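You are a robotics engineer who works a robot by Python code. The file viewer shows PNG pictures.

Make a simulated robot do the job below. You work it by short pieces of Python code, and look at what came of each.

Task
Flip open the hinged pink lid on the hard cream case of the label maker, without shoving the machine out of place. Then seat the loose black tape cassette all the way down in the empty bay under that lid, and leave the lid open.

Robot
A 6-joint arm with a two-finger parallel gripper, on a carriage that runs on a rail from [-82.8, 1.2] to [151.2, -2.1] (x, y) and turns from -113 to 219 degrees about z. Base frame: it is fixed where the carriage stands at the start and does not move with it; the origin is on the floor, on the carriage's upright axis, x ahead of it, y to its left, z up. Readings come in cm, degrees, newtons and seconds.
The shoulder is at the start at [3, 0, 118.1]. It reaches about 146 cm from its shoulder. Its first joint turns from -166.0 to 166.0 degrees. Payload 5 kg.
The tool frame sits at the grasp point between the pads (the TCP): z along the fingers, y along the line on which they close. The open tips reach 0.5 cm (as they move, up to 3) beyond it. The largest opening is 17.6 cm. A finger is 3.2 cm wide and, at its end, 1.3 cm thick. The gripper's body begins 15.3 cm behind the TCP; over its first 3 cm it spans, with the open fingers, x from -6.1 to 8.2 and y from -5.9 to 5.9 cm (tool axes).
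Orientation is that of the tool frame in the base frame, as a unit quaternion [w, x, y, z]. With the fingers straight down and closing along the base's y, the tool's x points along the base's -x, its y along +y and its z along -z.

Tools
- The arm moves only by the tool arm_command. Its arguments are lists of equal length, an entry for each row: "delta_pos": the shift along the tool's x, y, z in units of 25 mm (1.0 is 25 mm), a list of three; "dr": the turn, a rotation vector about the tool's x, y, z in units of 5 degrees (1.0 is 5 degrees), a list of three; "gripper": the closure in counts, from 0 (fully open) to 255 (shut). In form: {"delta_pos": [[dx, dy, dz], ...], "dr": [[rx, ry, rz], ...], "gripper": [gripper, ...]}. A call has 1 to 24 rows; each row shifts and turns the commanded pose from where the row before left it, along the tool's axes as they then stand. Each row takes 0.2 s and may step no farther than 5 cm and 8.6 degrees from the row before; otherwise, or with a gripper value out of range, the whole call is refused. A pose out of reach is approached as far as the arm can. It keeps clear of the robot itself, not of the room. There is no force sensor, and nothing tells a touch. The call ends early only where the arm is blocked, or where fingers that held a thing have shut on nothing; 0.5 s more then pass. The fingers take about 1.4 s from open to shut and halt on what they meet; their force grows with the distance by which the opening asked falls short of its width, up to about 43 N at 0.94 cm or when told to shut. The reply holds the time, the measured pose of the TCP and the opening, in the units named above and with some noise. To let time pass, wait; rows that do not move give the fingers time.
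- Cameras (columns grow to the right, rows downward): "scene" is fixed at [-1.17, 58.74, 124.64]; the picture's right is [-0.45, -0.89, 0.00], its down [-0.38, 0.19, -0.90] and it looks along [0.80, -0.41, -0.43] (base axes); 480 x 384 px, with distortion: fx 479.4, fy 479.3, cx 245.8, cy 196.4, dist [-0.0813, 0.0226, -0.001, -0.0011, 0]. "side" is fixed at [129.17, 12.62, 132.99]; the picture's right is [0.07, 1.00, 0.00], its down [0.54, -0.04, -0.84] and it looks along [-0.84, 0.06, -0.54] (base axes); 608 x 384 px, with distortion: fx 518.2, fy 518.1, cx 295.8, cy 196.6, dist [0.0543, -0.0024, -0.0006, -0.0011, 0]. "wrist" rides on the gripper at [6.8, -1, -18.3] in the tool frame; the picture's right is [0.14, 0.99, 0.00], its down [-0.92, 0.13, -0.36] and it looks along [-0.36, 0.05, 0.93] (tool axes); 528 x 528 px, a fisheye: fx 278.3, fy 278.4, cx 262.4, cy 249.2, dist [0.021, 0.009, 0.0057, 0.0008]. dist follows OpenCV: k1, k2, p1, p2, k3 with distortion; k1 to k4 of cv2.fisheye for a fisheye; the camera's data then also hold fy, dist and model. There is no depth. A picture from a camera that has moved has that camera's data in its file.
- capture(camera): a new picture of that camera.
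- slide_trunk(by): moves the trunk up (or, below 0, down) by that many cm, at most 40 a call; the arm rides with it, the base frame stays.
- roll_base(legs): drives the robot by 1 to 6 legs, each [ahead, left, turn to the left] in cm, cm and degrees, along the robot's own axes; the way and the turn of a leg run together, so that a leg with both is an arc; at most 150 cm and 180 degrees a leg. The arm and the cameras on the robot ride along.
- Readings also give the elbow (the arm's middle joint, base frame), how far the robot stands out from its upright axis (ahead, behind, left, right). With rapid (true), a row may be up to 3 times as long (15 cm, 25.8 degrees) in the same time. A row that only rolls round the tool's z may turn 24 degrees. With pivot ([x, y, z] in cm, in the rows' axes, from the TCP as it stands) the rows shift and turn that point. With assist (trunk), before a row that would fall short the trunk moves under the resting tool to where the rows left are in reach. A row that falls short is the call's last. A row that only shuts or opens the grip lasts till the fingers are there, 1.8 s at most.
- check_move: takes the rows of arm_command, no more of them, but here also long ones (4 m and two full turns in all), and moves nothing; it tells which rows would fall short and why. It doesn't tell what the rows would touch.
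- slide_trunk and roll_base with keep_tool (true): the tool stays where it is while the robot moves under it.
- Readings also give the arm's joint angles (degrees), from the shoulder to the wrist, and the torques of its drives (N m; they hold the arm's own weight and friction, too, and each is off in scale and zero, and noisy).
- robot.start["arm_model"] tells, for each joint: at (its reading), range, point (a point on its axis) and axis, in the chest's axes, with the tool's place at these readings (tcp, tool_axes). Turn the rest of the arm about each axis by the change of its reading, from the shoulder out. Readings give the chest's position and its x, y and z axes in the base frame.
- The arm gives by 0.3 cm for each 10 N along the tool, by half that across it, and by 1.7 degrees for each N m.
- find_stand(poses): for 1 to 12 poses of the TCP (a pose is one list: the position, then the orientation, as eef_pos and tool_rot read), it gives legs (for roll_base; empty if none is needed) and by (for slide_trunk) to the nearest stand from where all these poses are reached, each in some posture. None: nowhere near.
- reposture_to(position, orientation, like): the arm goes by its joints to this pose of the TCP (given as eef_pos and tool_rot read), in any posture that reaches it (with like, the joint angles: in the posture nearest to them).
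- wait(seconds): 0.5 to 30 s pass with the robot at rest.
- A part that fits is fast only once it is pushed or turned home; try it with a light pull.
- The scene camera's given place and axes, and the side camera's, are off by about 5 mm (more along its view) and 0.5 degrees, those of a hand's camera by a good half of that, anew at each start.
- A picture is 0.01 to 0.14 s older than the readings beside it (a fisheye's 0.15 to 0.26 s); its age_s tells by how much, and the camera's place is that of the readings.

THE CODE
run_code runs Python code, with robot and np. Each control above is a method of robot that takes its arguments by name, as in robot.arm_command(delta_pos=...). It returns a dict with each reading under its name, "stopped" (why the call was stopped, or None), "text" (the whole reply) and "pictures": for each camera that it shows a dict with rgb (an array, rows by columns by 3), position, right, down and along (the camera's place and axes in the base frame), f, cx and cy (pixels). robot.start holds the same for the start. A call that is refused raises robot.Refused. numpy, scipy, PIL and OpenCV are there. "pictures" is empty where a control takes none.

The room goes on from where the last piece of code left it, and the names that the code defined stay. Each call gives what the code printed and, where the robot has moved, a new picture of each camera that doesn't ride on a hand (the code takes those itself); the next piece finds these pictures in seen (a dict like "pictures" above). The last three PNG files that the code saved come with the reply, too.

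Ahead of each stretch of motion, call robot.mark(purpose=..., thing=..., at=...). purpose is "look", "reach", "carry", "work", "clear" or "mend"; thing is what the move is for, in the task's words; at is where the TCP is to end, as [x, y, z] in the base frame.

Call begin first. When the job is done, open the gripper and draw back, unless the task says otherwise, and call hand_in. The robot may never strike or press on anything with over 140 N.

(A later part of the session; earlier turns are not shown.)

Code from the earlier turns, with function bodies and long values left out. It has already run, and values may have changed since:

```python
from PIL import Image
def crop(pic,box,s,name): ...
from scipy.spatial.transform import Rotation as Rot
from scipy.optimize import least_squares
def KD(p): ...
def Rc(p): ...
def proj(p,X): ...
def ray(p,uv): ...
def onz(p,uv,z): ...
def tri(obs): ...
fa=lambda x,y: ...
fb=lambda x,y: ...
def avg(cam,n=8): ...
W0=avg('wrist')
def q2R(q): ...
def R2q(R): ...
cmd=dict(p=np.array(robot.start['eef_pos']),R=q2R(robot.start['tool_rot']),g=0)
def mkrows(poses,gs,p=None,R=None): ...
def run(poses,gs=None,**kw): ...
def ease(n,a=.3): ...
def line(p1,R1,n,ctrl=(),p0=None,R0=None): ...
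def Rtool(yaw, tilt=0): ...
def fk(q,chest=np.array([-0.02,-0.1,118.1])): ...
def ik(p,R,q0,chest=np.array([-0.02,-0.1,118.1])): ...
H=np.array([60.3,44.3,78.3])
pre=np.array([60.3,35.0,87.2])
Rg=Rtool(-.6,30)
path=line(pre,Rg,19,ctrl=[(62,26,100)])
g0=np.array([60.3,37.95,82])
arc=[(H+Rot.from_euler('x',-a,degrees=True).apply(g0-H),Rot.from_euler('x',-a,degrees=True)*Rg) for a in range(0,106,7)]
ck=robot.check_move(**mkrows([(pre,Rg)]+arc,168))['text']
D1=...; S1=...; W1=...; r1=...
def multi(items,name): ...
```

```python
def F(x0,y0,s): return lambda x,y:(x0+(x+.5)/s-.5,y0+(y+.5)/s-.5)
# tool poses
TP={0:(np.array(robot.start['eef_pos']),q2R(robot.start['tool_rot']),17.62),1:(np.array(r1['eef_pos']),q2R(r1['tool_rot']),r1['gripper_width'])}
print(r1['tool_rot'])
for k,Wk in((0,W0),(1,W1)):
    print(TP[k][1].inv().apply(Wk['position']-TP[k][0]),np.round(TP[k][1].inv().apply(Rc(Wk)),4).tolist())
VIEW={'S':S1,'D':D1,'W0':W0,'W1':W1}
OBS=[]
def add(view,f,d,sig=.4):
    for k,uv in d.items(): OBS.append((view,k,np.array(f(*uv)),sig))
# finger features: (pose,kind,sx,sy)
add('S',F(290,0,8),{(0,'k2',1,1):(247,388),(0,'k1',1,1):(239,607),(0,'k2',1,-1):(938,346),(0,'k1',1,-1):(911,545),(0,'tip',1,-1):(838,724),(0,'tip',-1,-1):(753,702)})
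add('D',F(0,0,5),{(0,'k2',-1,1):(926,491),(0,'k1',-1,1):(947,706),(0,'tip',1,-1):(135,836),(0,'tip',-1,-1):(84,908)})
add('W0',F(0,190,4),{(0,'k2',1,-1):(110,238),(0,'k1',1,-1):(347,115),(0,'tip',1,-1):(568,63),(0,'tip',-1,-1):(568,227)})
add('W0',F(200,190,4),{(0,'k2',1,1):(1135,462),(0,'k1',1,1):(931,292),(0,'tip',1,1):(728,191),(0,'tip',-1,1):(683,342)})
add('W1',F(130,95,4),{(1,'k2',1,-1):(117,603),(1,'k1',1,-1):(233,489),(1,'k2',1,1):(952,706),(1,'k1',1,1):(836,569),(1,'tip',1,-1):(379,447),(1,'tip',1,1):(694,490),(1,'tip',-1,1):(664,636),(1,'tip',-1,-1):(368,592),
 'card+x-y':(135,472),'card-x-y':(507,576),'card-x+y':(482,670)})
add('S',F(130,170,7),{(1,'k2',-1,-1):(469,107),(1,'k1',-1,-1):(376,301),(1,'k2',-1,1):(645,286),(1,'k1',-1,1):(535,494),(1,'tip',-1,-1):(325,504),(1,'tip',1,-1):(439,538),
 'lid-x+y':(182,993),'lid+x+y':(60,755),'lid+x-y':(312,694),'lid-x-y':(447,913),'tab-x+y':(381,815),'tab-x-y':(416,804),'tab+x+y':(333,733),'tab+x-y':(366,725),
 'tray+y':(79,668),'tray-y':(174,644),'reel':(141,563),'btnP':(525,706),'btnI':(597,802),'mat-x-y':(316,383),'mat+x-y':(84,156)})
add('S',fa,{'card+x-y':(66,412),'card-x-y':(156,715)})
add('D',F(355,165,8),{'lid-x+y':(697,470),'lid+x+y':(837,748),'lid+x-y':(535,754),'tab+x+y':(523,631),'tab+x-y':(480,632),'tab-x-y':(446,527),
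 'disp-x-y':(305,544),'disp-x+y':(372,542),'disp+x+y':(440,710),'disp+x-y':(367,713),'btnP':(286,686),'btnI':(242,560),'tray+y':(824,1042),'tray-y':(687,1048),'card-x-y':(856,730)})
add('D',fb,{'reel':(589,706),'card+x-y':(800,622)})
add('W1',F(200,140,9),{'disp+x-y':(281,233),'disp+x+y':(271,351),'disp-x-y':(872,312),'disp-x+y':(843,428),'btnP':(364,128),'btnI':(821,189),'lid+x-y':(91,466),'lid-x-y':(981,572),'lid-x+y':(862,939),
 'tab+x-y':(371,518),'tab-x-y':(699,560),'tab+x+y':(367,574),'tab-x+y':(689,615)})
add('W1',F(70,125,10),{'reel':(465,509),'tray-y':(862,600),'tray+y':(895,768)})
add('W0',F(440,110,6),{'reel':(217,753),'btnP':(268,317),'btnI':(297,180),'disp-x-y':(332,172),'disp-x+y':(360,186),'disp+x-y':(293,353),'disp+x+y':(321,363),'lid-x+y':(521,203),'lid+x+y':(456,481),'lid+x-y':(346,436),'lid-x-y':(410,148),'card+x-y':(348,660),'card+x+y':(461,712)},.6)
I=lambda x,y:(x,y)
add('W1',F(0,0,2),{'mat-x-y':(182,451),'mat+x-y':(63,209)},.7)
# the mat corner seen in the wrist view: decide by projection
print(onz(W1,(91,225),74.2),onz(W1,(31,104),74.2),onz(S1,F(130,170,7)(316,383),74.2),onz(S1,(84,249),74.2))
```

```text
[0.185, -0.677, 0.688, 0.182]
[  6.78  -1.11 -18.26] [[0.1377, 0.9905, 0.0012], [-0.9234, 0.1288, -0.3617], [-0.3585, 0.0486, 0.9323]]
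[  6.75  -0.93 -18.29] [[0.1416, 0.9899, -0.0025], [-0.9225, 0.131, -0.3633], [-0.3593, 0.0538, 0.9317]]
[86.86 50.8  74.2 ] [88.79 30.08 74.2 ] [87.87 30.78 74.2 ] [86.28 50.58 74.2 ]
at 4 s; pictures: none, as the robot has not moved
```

```python
for _ in range(3):
    p=robot.capture(camera='wrist')['pictures']['wrist']; print(p['position'],Rc(p).round(4).tolist())
pf,Rf=fk(r1['joint angles'],np.array(r1['chest position'])); print(pf,(Rf*cmd['R'].inv()).as_rotvec(degrees=True),r1['chest position'],r1['chest axes'])
# mount from pose 0
Mp=TP[0][1].inv().apply(W0['position']-TP[0][0]); MR=TP[0][1].inv()*Rot.from_matrix(Rc(W0).T)
def toolfromcam(Wk):
    R=Rot.from_matrix(Rc(Wk).T)*MR.inv(); return Wk['position']-R.apply(Mp),R
p_,R_=toolfromcam(W1); print(p_,(R_*cmd['R'].inv()).as_rotvec(degrees=True))
OBS=[o for o in OBS if not(isinstance(o[1],str) and o[1].startswith('mat'))]
add('W1',F(0,0,2),{'mat-x+y':(182,451),'mat-x-y':(63,209)},.7)
add('S',F(130,170,7),{'mat-x-y':(316,383)},.6); add('S',I,{'mat-x+y':(84,249)},1)
```

```text
[60.99 19.99 99.62] [[-0.9918, -0.1078, -0.0689], [-0.1211, 0.618, 0.7769], [-0.0412, 0.7788, -0.6259]]
[60.99 19.99 99.62] [[-0.9918, -0.1078, -0.0689], [-0.1211, 0.618, 0.7769], [-0.0412, 0.7788, -0.6259]]
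[60.99 19.99 99.62] [[-0.9918, -0.1078, -0.0689], [-0.1211, 0.618, 0.7769], [-0.0412, 0.7788, -0.6259]]
[60.24 34.83 87.19] [ 0.14  0.14 -0.23] [-0.02, -0.1, 118.1] [[1.0, -0.0001, 0.0], [0.0001, 1.0, 0.0], [0.0, 0.0, 1.0]]
[60.02 35.04 87.24] [ 0.16  0.08 -0.01]
at 4 s; pictures: none, as the robot has not moved
```

```python
Mp=np.array([6.77,-1.02,-18.28]); MR=Rot.from_matrix(np.array([[0.1397,0.9902,0],[-0.923,0.130,-0.3625],[-0.359,0.051,0.932]]).T)
def mkcam(base,pos,R):
    m=R.as_matrix(); p=dict(base); p.update(position=np.array(pos),right=m[:,0],down=m[:,1],along=m[:,2]); return p
def adj(base,d): return mkcam(base,base['position']+d[:3],Rot.from_rotvec(d[3:],degrees=True)*Rot.from_matrix(Rc(base).T))
def BA(verbose=True):
    names=sorted({o[1] for o in OBS if isinstance(o[1],str)}); names=[n for n in names if sum(o[1]==n for o in OBS)>1]
    obs=[o for o in OBS if not isinstance(o[1],str) or o[1] in names]
    X0=np.array([tri([(VIEW[o[0]],o[2]) for o in obs if o[1]==n])[0] for n in names]); ks=sorted(TP); nk=len(ks)
    def un(x):
        cams={'S':adj(S1,x[0:6]),'D':adj(D1,x[6:12])}; m=x[12:18]; g=x[18:25]; T={}
        for i,k in enumerate(ks):
            d=x[25+8*i:33+8*i]; p=TP[k][0]+d[:3]; R=Rot.from_rotvec(d[3:6],degrees=True)*TP[k][1]; T[k]=(p,R,TP[k][2]+d[6],d[7])
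            cams['W%d'%k]=mkcam(VIEW['W%d'%k],p+R.apply(Mp+m[:3]),R*Rot.from_rotvec(m[3:],degrees=True)*MR)
        return cams,T,g,dict(zip(names,x[25+8*nk:].reshape(-1,3))),m
    def pt(k,T,g,X):
        if isinstance(k,str): return X[k]
        p,R,w,e=T[k[0]]; a,b,c={'tip':(g[6],0,0),'k1':g[0:3],'k2':g[3:6]}[k[1]]
        return p+R.apply([k[2]*a,k[3]*(w/2+b),e-c])
    def res(x):
        cams,T,g,X,m=un(x); out=np.zeros((len(obs),2))
        for v in cams:
            ii=[i for i,o in enumerate(obs) if o[0]==v]
            if ii: out[ii]=proj(cams[v],[pt(obs[i][1],T,g,X) for i in ii])-np.array([obs[i][2] for i in ii])
        return out
    sg=np.array([o[3] for o in obs])[:,None]
    def f(x):
        pr=[x[0:12]/np.tile([.6,.6,.6,.5,.5,.5],2),x[12:18]/.3]
        for i in range(nk): pr.append(x[25+8*i:32+8*i]/np.array([.07,.07,.07,.2,.2,.2,.1]))
        return np.r_[(res(x)/sg).ravel(),np.concatenate(pr)]
    x0=np.r_[np.zeros(18),1.6,1.3,4.5,1.7,1.3,9.5,1.6,np.tile([0]*7+[2],nk),X0.ravel()]
    s=least_squares(f,x0,loss='soft_l1',f_scale=2); cams,T,g,X,m=un(s.x); rr=res(s.x)
    print('rms',rr.std(),'S',s.x[:6],'D',s.x[6:12],'M',m,'g',g)
    for i,k in enumerate(ks): print(k,s.x[25+8*i:33+8*i])
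    for o,e in zip(obs,rr):
        if np.abs(e).max()>1: print('  big',o[0],o[1],e)
    if verbose:
        for n in names: print(n,X[n])
    return cams,T,g,X,m
cams,T,G,X,M=BA()
```

```text
rms 0.6349941477673391 S [ 0.7  -0.6  -0.23 -0.35 -0.2  -0.11] D [ 0.29 -0.16  0.07  0.18  0.13 -0.34] M [-0.22  0.18  0.26 -0.11 -0.08  0.17] g [1.68 1.76 4.48 1.66 1.88 9.48 1.56]
0 [ 0.01 -0.01 -0.03 -0.03 -0.11 -0.15  0.02  0.4 ]
1 [-0.02  0.02  0.03 -0.17  0.01  0.17  0.08  2.92]
  big W1 (1, 'tip', -1, -1) [-0.7   1.32]
  big W1 card-x-y [ 0.8  -8.14]
  big S card-x-y [-0.75 -1.19]
btnI [58.45 33.34 78.97]
btnP [62.85 33.3  78.98]
card+x-y [72.92 45.83 74.91]
card-x-y [60.4  46.96 75.1 ]
disp+x+y [63.67 36.29 78.79]
disp+x-y [63.63 34.8  78.78]
disp-x+y [57.68 36.41 78.7 ]
disp-x-y [57.66 34.91 78.69]
lid+x+y [65.67 43.94 79.07]
lid+x-y [65.54 37.78 79.12]
lid-x+y [55.97 44.08 79.06]
lid-x-y [55.92 37.9  79.04]
mat-x+y [85.63 49.67 75.23]
mat-x-y [87.64 30.02 75.01]
reel [77.1  38.68 76.69]
tab+x+y [62.46 38.25 79.89]
tab+x-y [62.45 37.42 79.91]
tab-x+y [59.01 38.33 79.83]
tab-x-y [59.   37.5  79.91]
tray+y [72.09 41.78 77.12]
tray-y [72.05 39.22 77.15]
at 4 s; pictures: none, as the robot has not moved
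```

```python
OBS=[o for o in OBS if not(o[0]=='W1' and o[1] in('card-x-y',(1,'tip',-1,-1)))]
cams,T,G,X,M=BA()
```

```text
rms 0.19941886019006308 S [ 0.74 -0.69 -0.14 -0.38 -0.19 -0.08] D [ 0.25 -0.07  0.14  0.12  0.15 -0.28] M [-0.17  0.19  0.16 -0.1  -0.21  0.18] g [1.71 1.74 4.49 1.7  1.87 9.49 1.57]
0 [ 0.01 -0.   -0.01 -0.08 -0.06 -0.11  0.04  0.29]
1 [-0.02  0.01  0.01 -0.   -0.01  0.09  0.1   2.78]
btnI [58.46 33.27 79.1 ]
btnP [62.84 33.23 79.11]
card+x-y [72.91 45.75 75.06]
card-x-y [60.25 46.82 75.08]
disp+x+y [63.67 36.21 78.92]
disp+x-y [63.62 34.72 78.91]
disp-x+y [57.69 36.33 78.85]
disp-x-y [57.67 34.83 78.84]
lid+x+y [65.66 43.85 79.19]
lid+x-y [65.53 37.71 79.26]
lid-x+y [55.98 44.   79.2 ]
lid-x-y [55.93 37.84 79.16]
mat-x+y [85.64 49.6  75.39]
mat-x-y [87.59 29.95 75.12]
reel [77.08 38.61 76.82]
tab+x+y [62.46 38.17 80.02]
tab+x-y [62.45 37.34 80.03]
tab-x+y [59.02 38.26 79.96]
tab-x-y [59.01 37.43 80.04]
tray+y [72.08 41.7  77.26]
tray-y [72.05 39.15 77.28]
at 4 s; pictures: none, as the robot has not moved
```

```python
Rg=Rtool(-.95,30); g0=np.array([60.73,37.46,82.58])
robot.mark(purpose='reach',thing='tab of the pink lid',at=g0.tolist())
r2=run(line(g0,Rg,7),np.linspace(172,190,7))
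W2=avg('wrist');S2=avg('scene');D2=avg('side')
crop(W2,(200,160,330,270),8,'a.png')
crop(S2,(130,220,260,340),8,'b.png')
crop(D2,(355,185,475,305),8,'c.png')
```

```text
stopped None t 6.3 pos [60.81, 37.34, 82.5] err [ 0.08 -0.12 -0.08] rot err [-0.26 -0.    0.03] w 4.39
 q [-19.9, 48.7, 0.0, 125.3, 100.2, 28.1, -167.9] tau [-1.97, -55.43, 4.37, -4.97, -0.01, 1.65, -0.3]
at 6 s; pictures: scene, side, a.png, b.png, c.png
```

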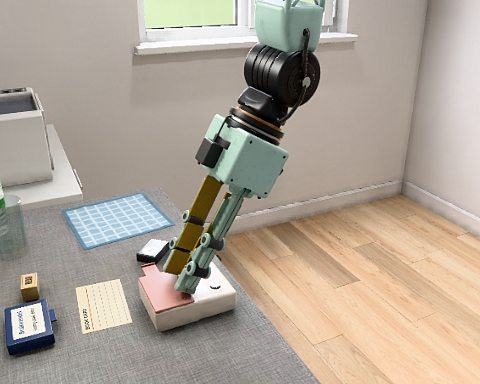

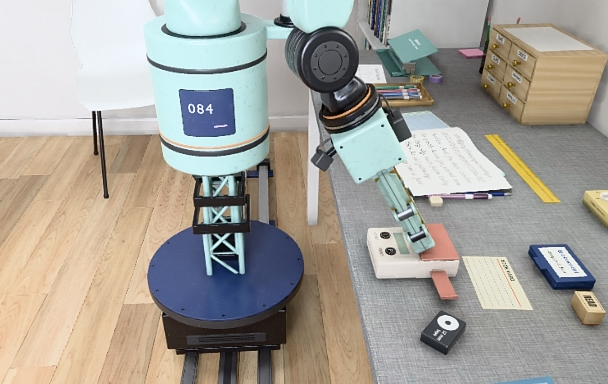

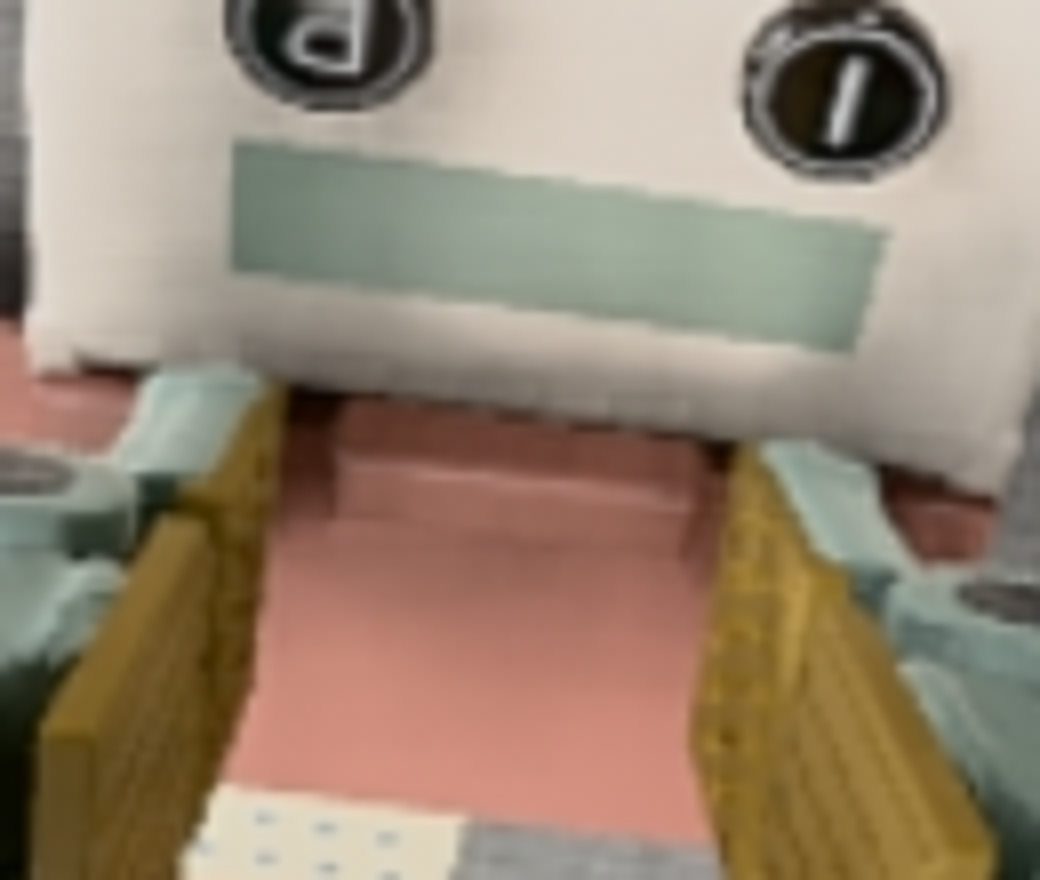

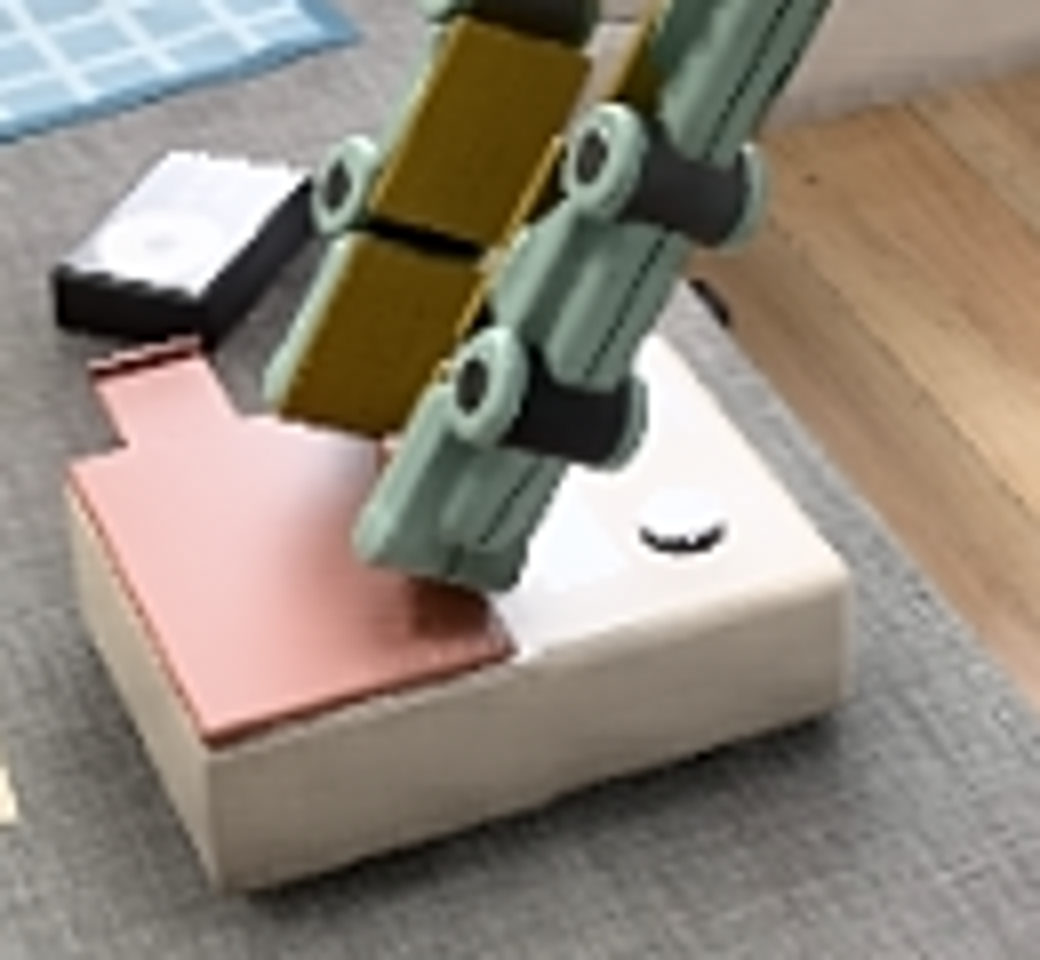

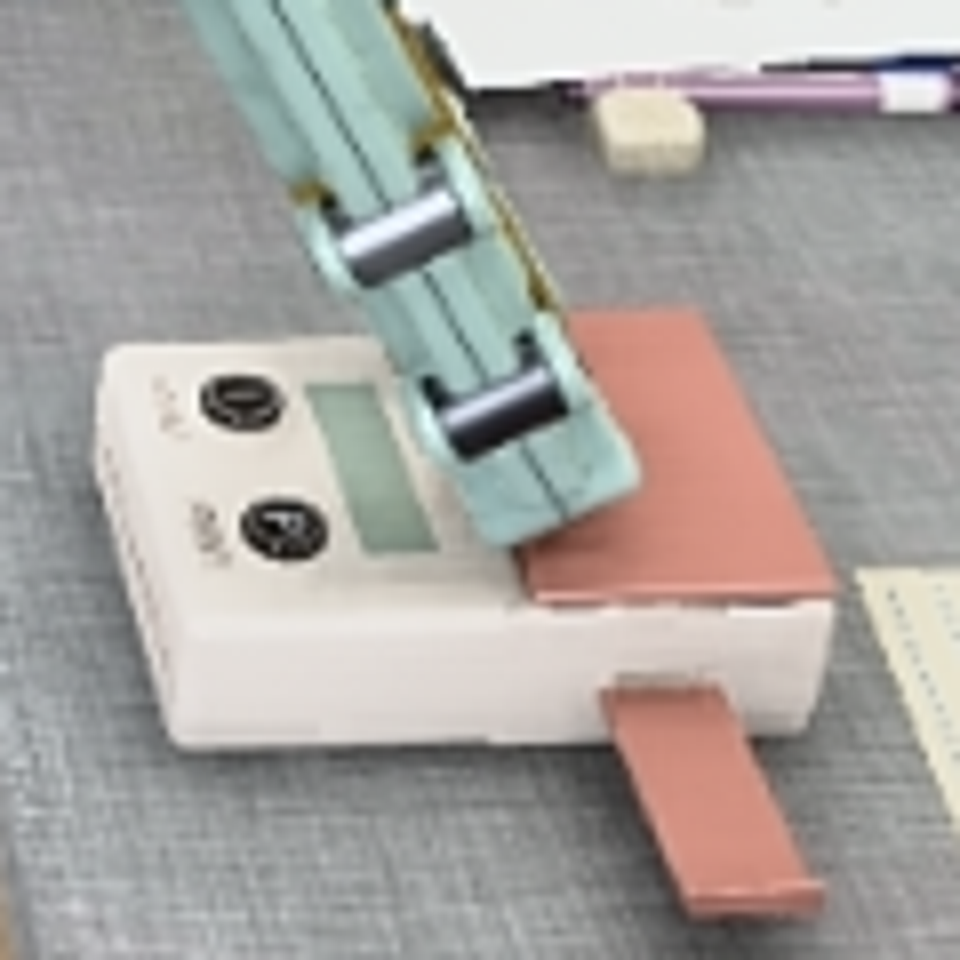

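```python
def addpose(k,r,Wk):
    p_,R_=toolfromcam(Wk); Rm=Rot.concatenate([R_,q2R(r['tool_rot']),cmd['R']]).mean()
    TP[k]=((p_+np.array(r['eef_pos'])+cmd['p'])/3,Rm,r['gripper_width']); VIEW['W%d'%k]=Wk; print(p_,TP[k][0])
addpose(2,r2,W2)
add('W2',F(200,160,8),{'disp+x-y':(233,139),'disp+x+y':(231,270),'disp-x-y':(890,228),'disp-x+y':(853,353),'btnI':(846,102),'tab+x-y':(337,454),'tab-x-y':(695,499),'tab+x+y':(333,513),'tab-x+y':(684,556),(2,'tip',1,-1):(288,383),(2,'tip',1,1):(735,443),(2,'tip',-1,1):(691,742)})
add('S',F(130,220,8),{(2,'k1',-1,-1):(337,186),(2,'k2',-1,1):(589,159),(2,'k1',-1,1):(473,385),(2,'tip',-1,-1):(280,415)})
cams,T,G,X,M=BA()
p,R,w_,e=T[2]; print([p+R.apply([1.57,s*w_/2,e]) for s in(-1,1)])
```

```text
[60.88 37.39 82.41] [60.81 37.4  82.5 ]
rms 0.20987735078766737 S [ 0.75 -0.71 -0.01 -0.33 -0.15 -0.08] D [ 0.28 -0.08  0.13  0.14  0.2  -0.29] M [-0.16  0.19  0.14 -0.1  -0.23  0.19] g [1.71 1.75 4.47 1.7  1.88 9.47 1.57]
0 [ 0.01  0.   -0.01 -0.03 -0.04 -0.09  0.03  0.26]
1 [-0.02  0.04  0.05  0.03  0.03  0.08  0.08  2.75]
2 [ 0.01 -0.03 -0.04 -0.04 -0.08 -0.01  0.03  2.83]
btnI [58.43 33.3  79.17]
btnP [62.83 33.25 79.16]
card+x-y [72.9  45.77 75.11]
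card-x-y [60.24 46.85 75.14]
disp+x+y [63.65 36.24 78.96]
disp+x-y [63.63 34.72 78.96]
disp-x+y [57.69 36.35 78.91]
disp-x-y [57.67 34.84 78.88]
lid+x+y [65.65 43.88 79.25]
lid+x-y [65.53 37.73 79.31]
lid-x+y [55.97 44.02 79.26]
lid-x-y [55.92 37.86 79.22]
mat-x+y [85.63 49.63 75.43]
mat-x-y [87.59 29.97 75.15]
reel [77.07 38.63 76.86]
tab+x+y [62.44 38.2  80.08]
tab+x-y [62.44 37.37 80.1 ]
tab-x+y [59.01 38.28 80.02]
tab-x-y [59.02 37.44 80.08]
tray+y [72.07 41.72 77.3 ]
tray-y [72.04 39.17 77.33]
[array([63.03, 37.38, 79.22]), array([58.61, 37.45, 79.22])]
at 6 s; pictures: none, as the robot has not moved
```

```python
H=np.array([60.8,43.92,79.08]); ax=Rot.from_euler('z',-.95,degrees=True).apply([1,0,0])
def arcpose(a,H=H):
    r=Rot.from_rotvec(-ax*a,degrees=True); return H+r.apply(g0-H),r*Rg
robot.mark(purpose='work',thing='hinged pink lid',at=arcpose(100)[0].tolist())
r=run([(g0,Rg)],211)
if 3.0<r['gripper_width']<3.7:
    r3=run([arcpose(50*s) for s in ease(12)])
    W3=avg('wrist');S3=avg('scene');D3=avg('side')
    crop(W3,(150,100,380,330),4,'a.png')
    crop(S3,(130,220,260,340),8,'b.png')
    crop(D3,(355,185,475,305),8,'c.png')
```

```text
stopped None t 7.0 pos [60.87, 37.3, 82.47] err [ 0.14 -0.16 -0.11] rot err [ 0.15 -0.1   0.08] w 3.62
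 q [-19.7, 48.7, 0.0, 125.4, 100.8, 28.6, -168.8] tau [-1.61, -54.64, 4.14, -4.1, -0.12, 1.01, -0.27]
stopped None t 10.2 pos [60.82, 42.4, 86.23] err [ 0.01 -0.05 -0.05] rot err [-0.36  0.13 -0.22] w 3.62
 q [-42.8, 49.9, 0.0, 101.2, -20.5, 45.2, -29.6] tau [-2.58, -62.92, 4.46, -10.21, 0.01, 0.31, -0.24]
at 10 s; pictures: scene, side, a.png, b.png, c.png
```

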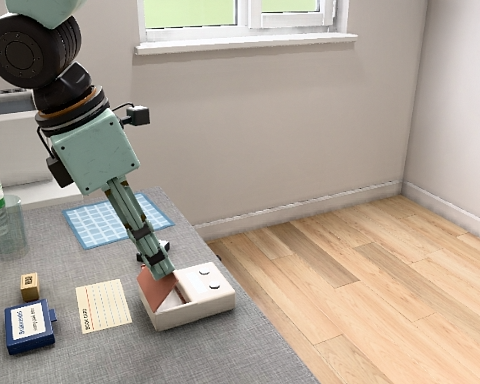

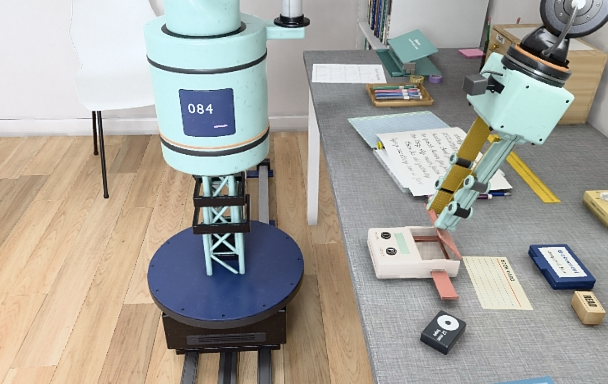

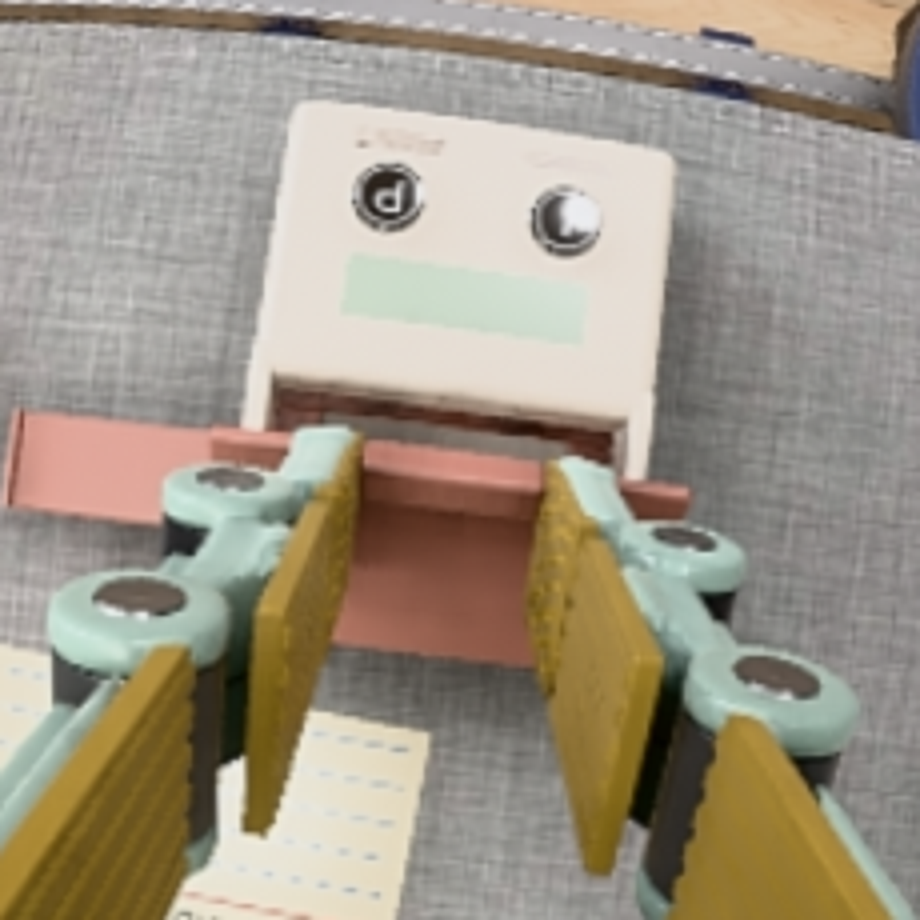

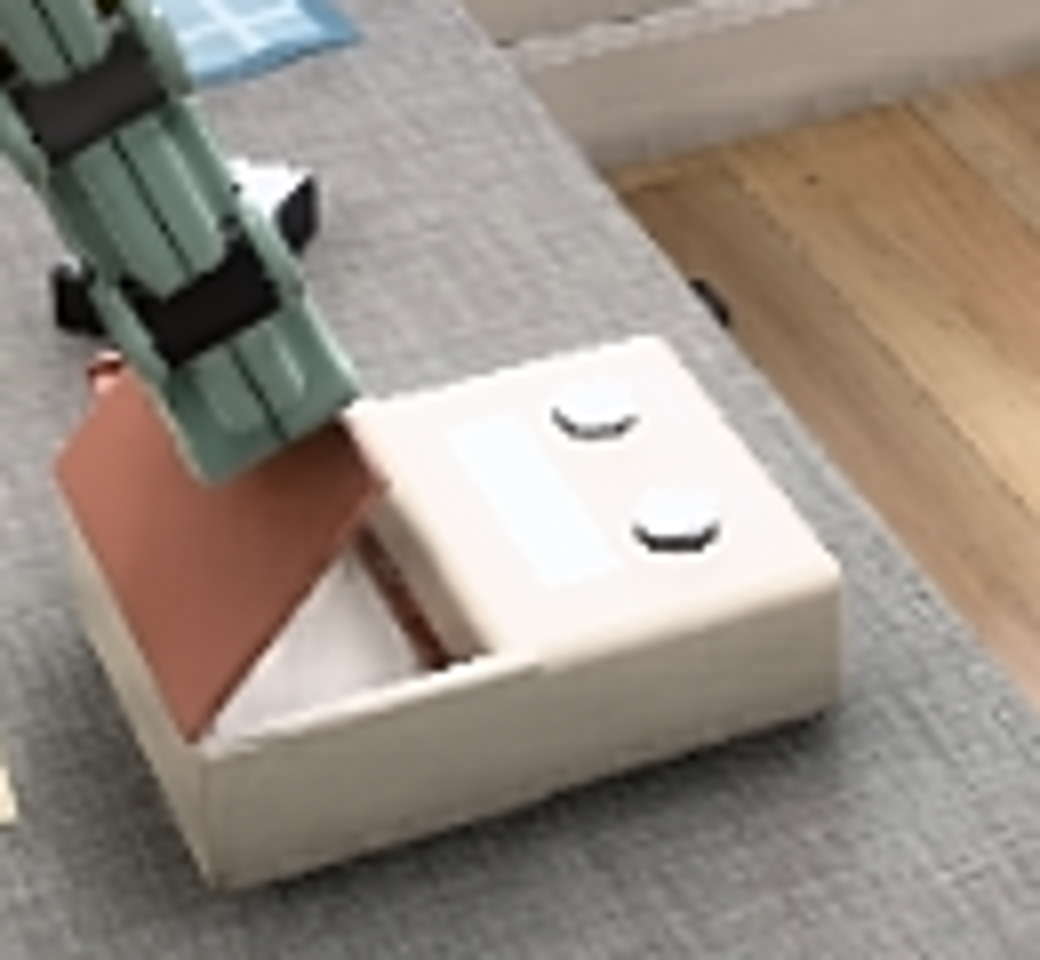

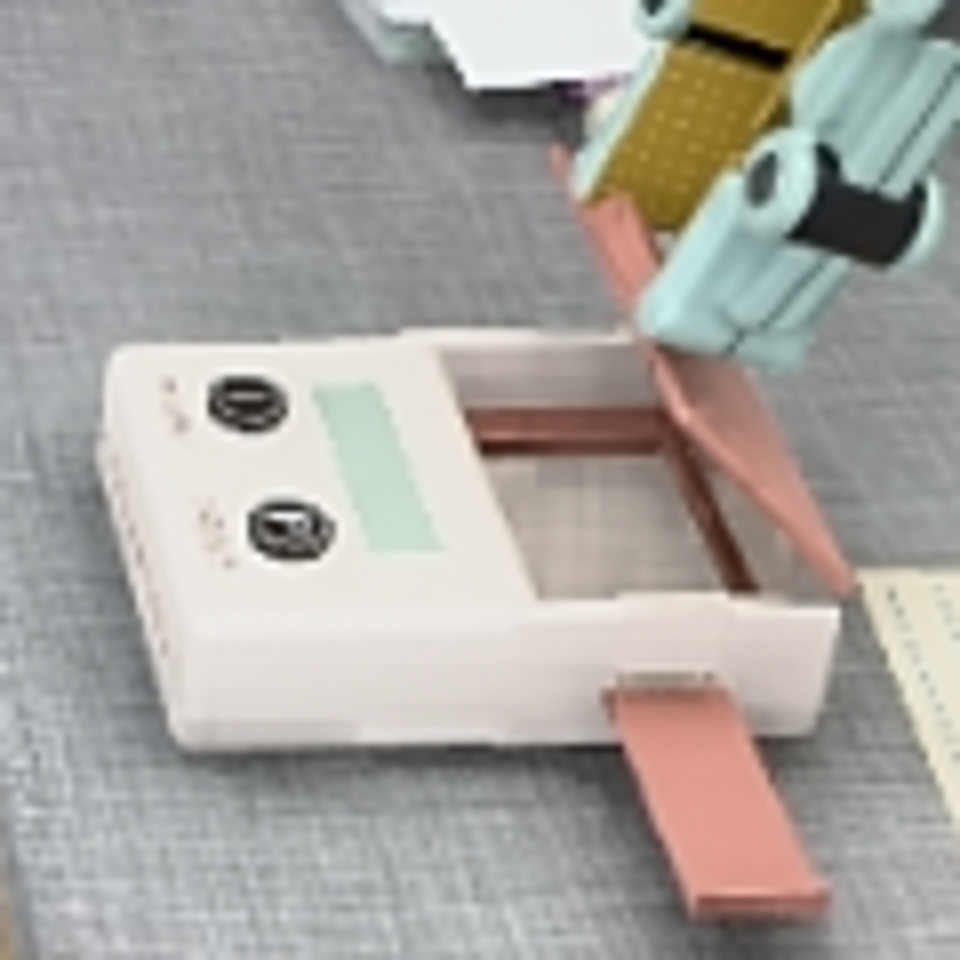

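```python
def wcam(r,Wk):
    p_,R_=toolfromcam(Wk); R=Rot.concatenate([R_,q2R(r['tool_rot']),cmd['R']]).mean(); p=(p_+np.array(r['eef_pos'])+cmd['p'])/3
    return mkcam(Wk,p+R.apply(Mp+M[:3]),R*Rot.from_rotvec(M[3:],degrees=True)*MR)
C3=wcam(r3,W3); cS,cD=cams['S'],cams['D']; cmd3=dict(cmd)
fw,fs,fd=F(150,100,4),F(130,220,8),F(355,185,8)
L={'lid+x+y':[(cS,fs(52,464)),(cD,fd(860,584))],'lid-x-y':[(cS,fs(381,476)),(cD,fd(560,143)),(C3,fw(690,502))],'lid+x-y':[(cD,fd(686,410)),(C3,fw(210,441))],
'disp+x-y':[(cD,fd(373,553)),(C3,fw(350,253))],'disp-x-y':[(cD,fd(310,385)),(C3,fw(588,283))],'disp+x+y':[(cD,fd(447,550)),(C3,fw(340,312))],'disp-x+y':[(cD,fd(378,383)),(C3,fw(582,346))],
'btnP':[(cS,fs(595,407)),(cD,fd(293,527)),(C3,fw(388,196))],'btnI':[(cS,fs(677,516)),(cD,fd(249,401)),(C3,fw(566,219))]}
for k,o in L.items(): print(k,*tri(o),X[k])
print(proj(C3,X['card-x-y']),proj(C3,X['card+x-y']))
```

```text
lid+x+y [65.68 44.26 79.33] [array([-0.3, -0. ]), array([-0.4, -0. ])] [65.65 43.88 79.25]
lid-x-y [55.96 40.35 83.86] [array([-0.4,  0.2]), array([ 0.1, -0.1]), array([ 0.2, -1.1])] [55.92 37.86 79.22]
lid+x-y [65.53 40.22 83.79] [array([0.7, 0.1]), array([ 0.7, -1.1])] [65.53 37.73 79.31]
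disp+x-y [63.64 34.88 78.98] [array([-0., -0.]), array([-0. ,  0.1])] [63.63 34.72 78.96]
disp-x-y [57.77 34.92 78.96] [array([-0.1, -0.1]), array([-0.2,  0.2])] [57.67 34.84 78.88]
disp+x+y [63.69 36.4  79.03] [array([-0.1, -0. ]), array([-0.1,  0.1])] [63.65 36.24 78.96]
disp-x+y [57.73 36.48 78.89] [array([0.1, 0. ]), array([ 0.1, -0.1])] [57.69 36.35 78.91]
btnP [62.88 33.35 79.15] [array([-0.1,  0. ]), array([-0.1, -0. ]), array([-0., -0.])] [62.83 33.25 79.16]
btnI [58.49 33.39 79.16] [array([-0.1,  0.1]), array([-0.1, -0.1]), array([-0.2,  0.1])] [58.43 33.3  79.17]
[[257.02 283.29]] [[147.33 260.79]]
at 10 s; pictures: none, as the robot has not moved
```

```python
H2=np.array([60.8,44.17,79.0]); pA,RA=cmd['p'].copy(),cmd['R']
def arc2(a):
    r=Rot.from_rotvec(-ax*a,degrees=True); return H2+r.apply(pA-H2),r*RA
path=[arc2(50*s) for s in ease(11)]
ck=robot.check_move(**mkrows(path,211))['text']; print(ck)
if 'every row' in ck:
    r4=run(path)
    W4=avg('wrist');S4=avg('scene');D4=avg('side'); C4=wcam(r4,W4)
    crop(W4,(130,60,400,330),4,'a.png')
    crop(S4,(110,220,260,340),7,'b.png')
    crop(D4,(355,185,505,305),7,'c.png')
```

```text
every row is in reach
stopped None t 12.5 pos [61.06, 48.65, 85.0] err [0.14 0.01 0.  ] rot err [ 0.15  0.01 -0.44] w 3.62
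 q [-53.7, 76.9, 0.0, 61.2, -33.9, 105.1, -23.4] tau [-0.2, -79.0, 4.56, -12.33, -0.93, 2.13, -0.21]
at 13 s; pictures: scene, side, a.png, b.png, c.png
```

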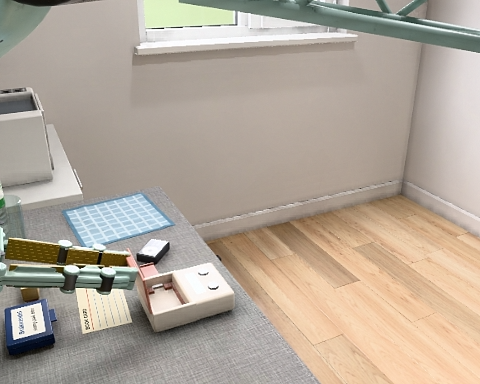

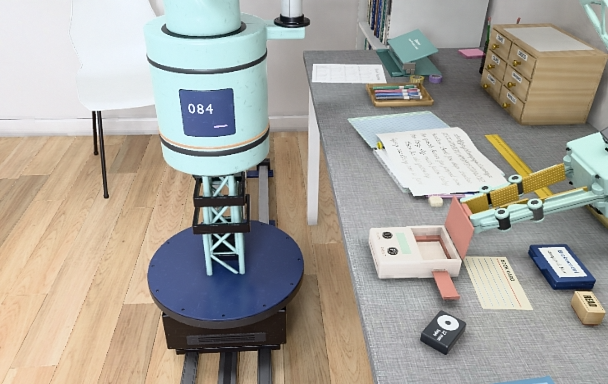

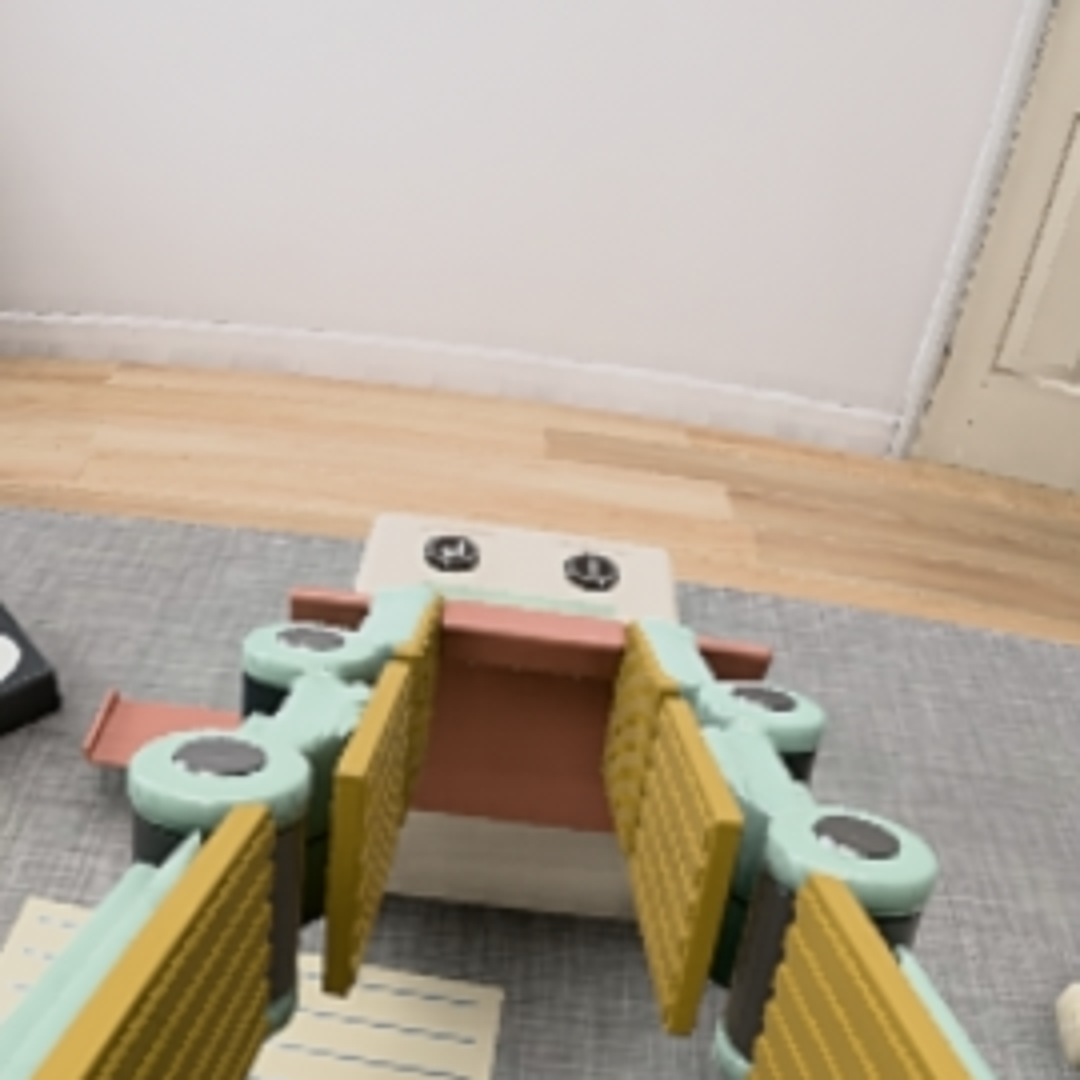

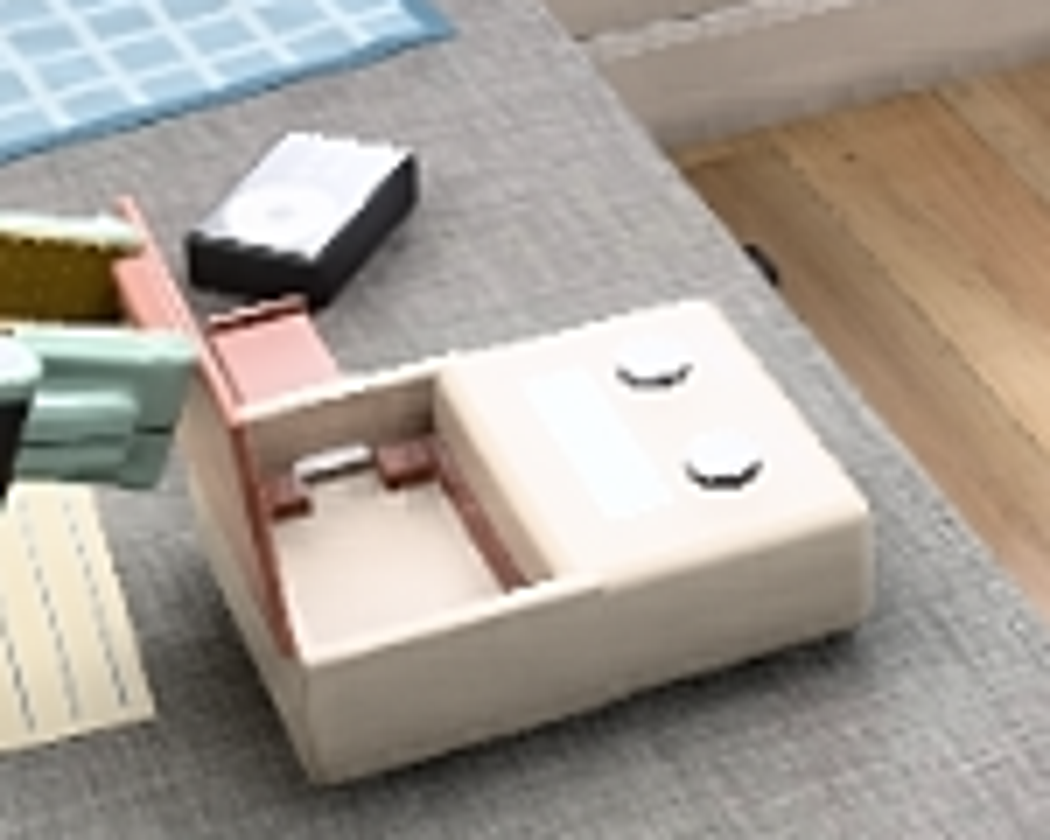

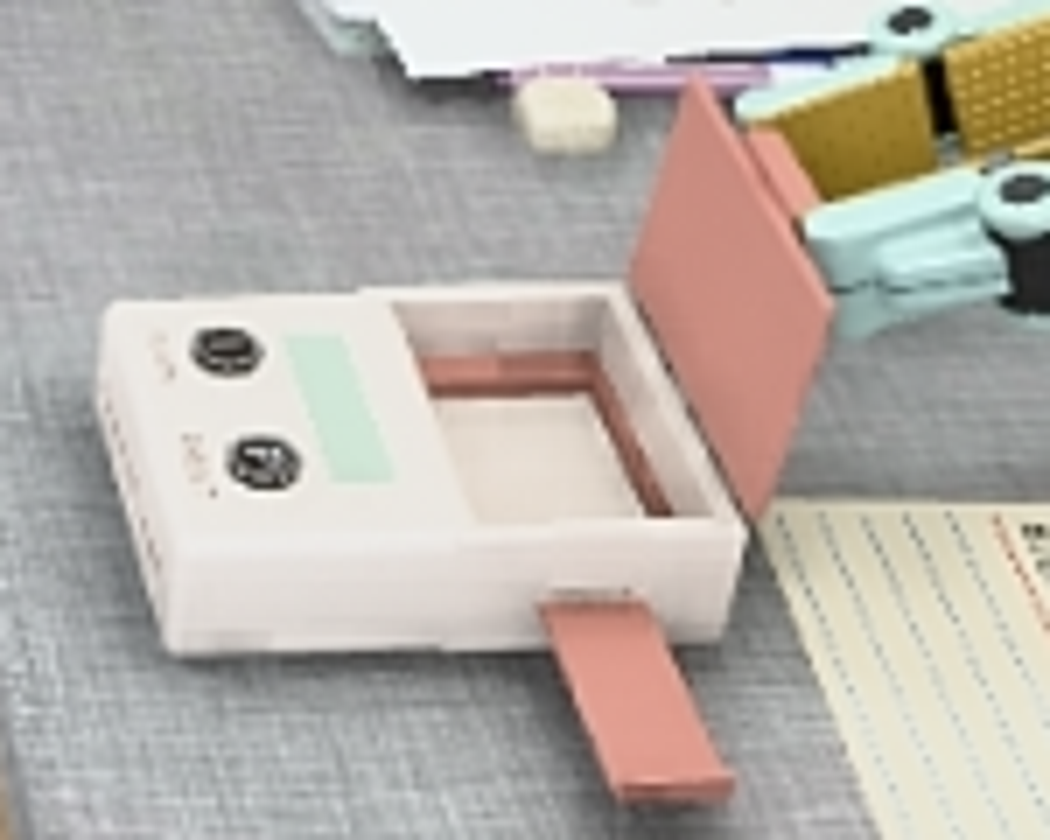

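```python
fw,fs,fd=F(130,60,4),F(110,220,7),F(355,185,7)
L={'lid top -x in':[(cS,fs(242,418)),(cD,fd(688,77)),(C4,fw(772,647))],'lid top +x in':[(cS,fs(129,197)),(cD,fd(826,307)),(C4,fw(291,590))],
'btnP':[(cS,fs(655,362)),(cD,fd(265,461)),(C4,fw(452,550))],'btnI':[(cS,fs(724,457)),(cD,fd(228,350)),(C4,fw(592,568))]}
for k,o in L.items(): print(k,*tri(o))
for n,uv in {'lid low -x':(628,278),'lid low+x':(750,528),'bay -x-y':(390,303),'bay-x+y':(609,296),'bay+x+y':(722,519),'bay+x-y':(474,524),'out+x+y':(742,535)}.items(): print(n,onz(cD,fd(*uv),78.93))
print(onz(cS,fs(437,372),78.93))
crop(S4,(135,265,205,320),15,'a.png'); crop(D4,(400,215,470,275),15,'b.png')
c1=cams['W1']; f1=F(70,125,10)
for k,o in {'a':[(cD,fb(697,708)),(c1,f1(516,687)),(cS,fa(188,236))],'b':[(cD,fb(549,632)),(c1,f1(675,502)),(cS,fa(316,260))],'c':[(cD,fb(427,772)),(c1,f1(245,176)),(cS,fa(416,150))],'d':[(cD,fb(582,855)),(c1,f1(118,386)),(cS,fa(292,130))]}.items(): print(k,*tri(o))
```

```text
lid top -x in [56.08 45.09 85.14] [array([0.1, 0.6]), array([ 0.3, -0.1]), array([-0.4, -1. ])]
lid top +x in [65.75 44.97 85.1 ] [array([-0.3,  0.4]), array([0.2, 0.4]), array([ 0.5, -1.6])]
btnP [62.93 33.5  79.17] [array([-0.2, -0.9]), array([-0.4,  0. ]), array([0.5, 1.1])]
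btnI [58.54 33.59 79.2 ] [array([-0.2, -0.7]), array([-0.4, -0.1]), array([0.3, 1. ])]
lid low -x [55.87 44.6  78.93]
lid low+x [65.81 44.29 78.93]
bay -x-y [56.54 38.28 78.93]
bay-x+y [56.61 43.87 78.93]
bay+x+y [65.45 43.75 78.93]
bay+x-y [65.26 37.96 78.93]
out+x+y [66.05 44.02 78.93]
[64.95 38.28 78.93]
a [77.16 41.27 76.8 ] [array([-0. , -0.3]), array([-0. , -0.7]), array([-0.3, -0.1])]
b [74.44 38.49 76.74] [array([-0.1, -0.1]), array([-0.3,  0.1]), array([0. , 0.2])]
c [78.76 34.23 76.77] [array([ 0.3, -0.2]), array([-0.1, -0.5]), array([-0.,  0.])]
d [81.45 37.04 76.77] [array([-0. , -0.2]), array([ 0.1, -0.5]), array([-0.2, -0.1])]
at 13 s; pictures: a.png, b.png
```

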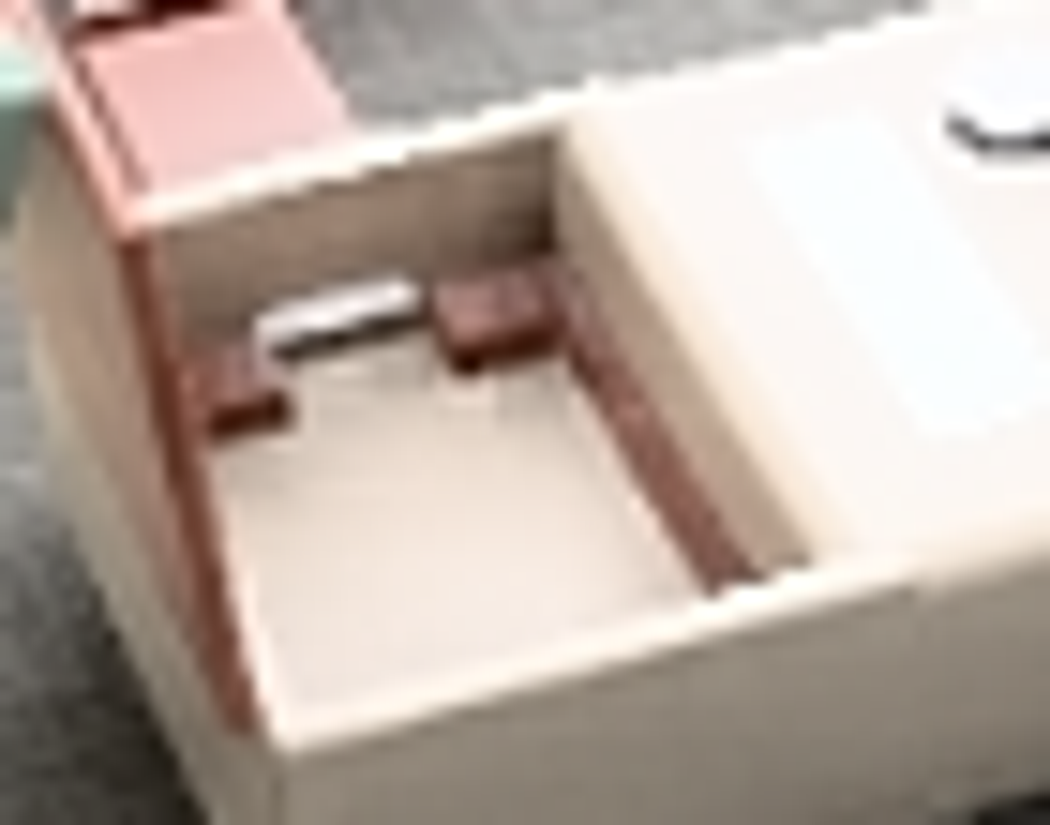

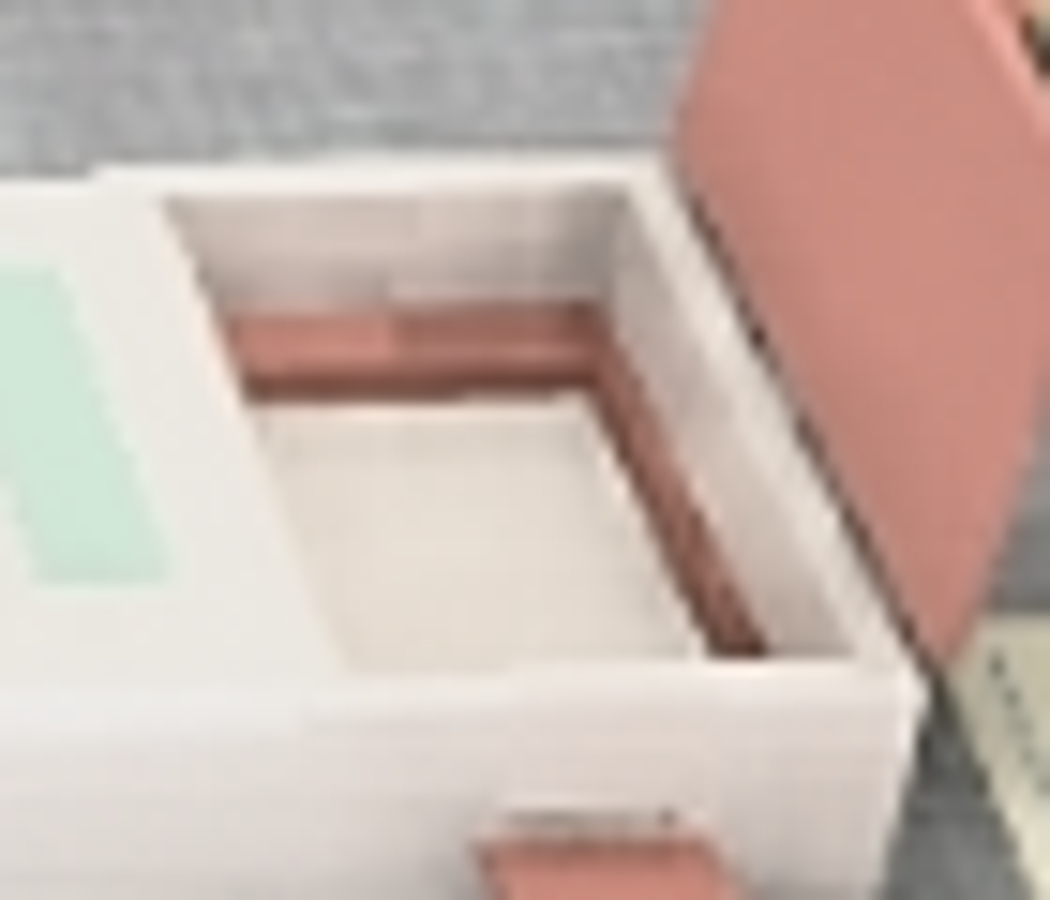

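```python
H2=np.array([60.9,44.38,79.0]); pA,RA=cmd['p'].copy(),cmd['R']
path=[arc2(7*s) for s in ease(4)]
ck=robot.check_move(**mkrows(path,211))['text']; print(ck)
if 'every row' in ck:
    robot.mark(purpose='work',thing='hinged pink lid',at=path[-1][0].tolist())
    r5=run(path)
    W5=avg('wrist');S5=avg('scene');D5=avg('side'); C5=wcam(r5,W5)
    crop(W5,(130,60,400,330),4,'a.png')
    crop(S5,(110,220,260,340),7,'b.png')
    crop(D5,(355,185,505,305),7,'c.png')
```

```text
every row is in reach
stopped None t 13.6 pos [60.85, 49.4, 84.49] err [-0.08  0.06  0.06] rot err [-0.55 -0.04 -0.15] w 3.62
 q [-54.5, 82.1, 0.0, 54.3, -37.1, 113.6, -25.2] tau [-1.42, -73.61, 4.25, -11.07, 0.73, 0.59, -0.17]
at 14 s; pictures: scene, side, a.png, b.png, c.png
```

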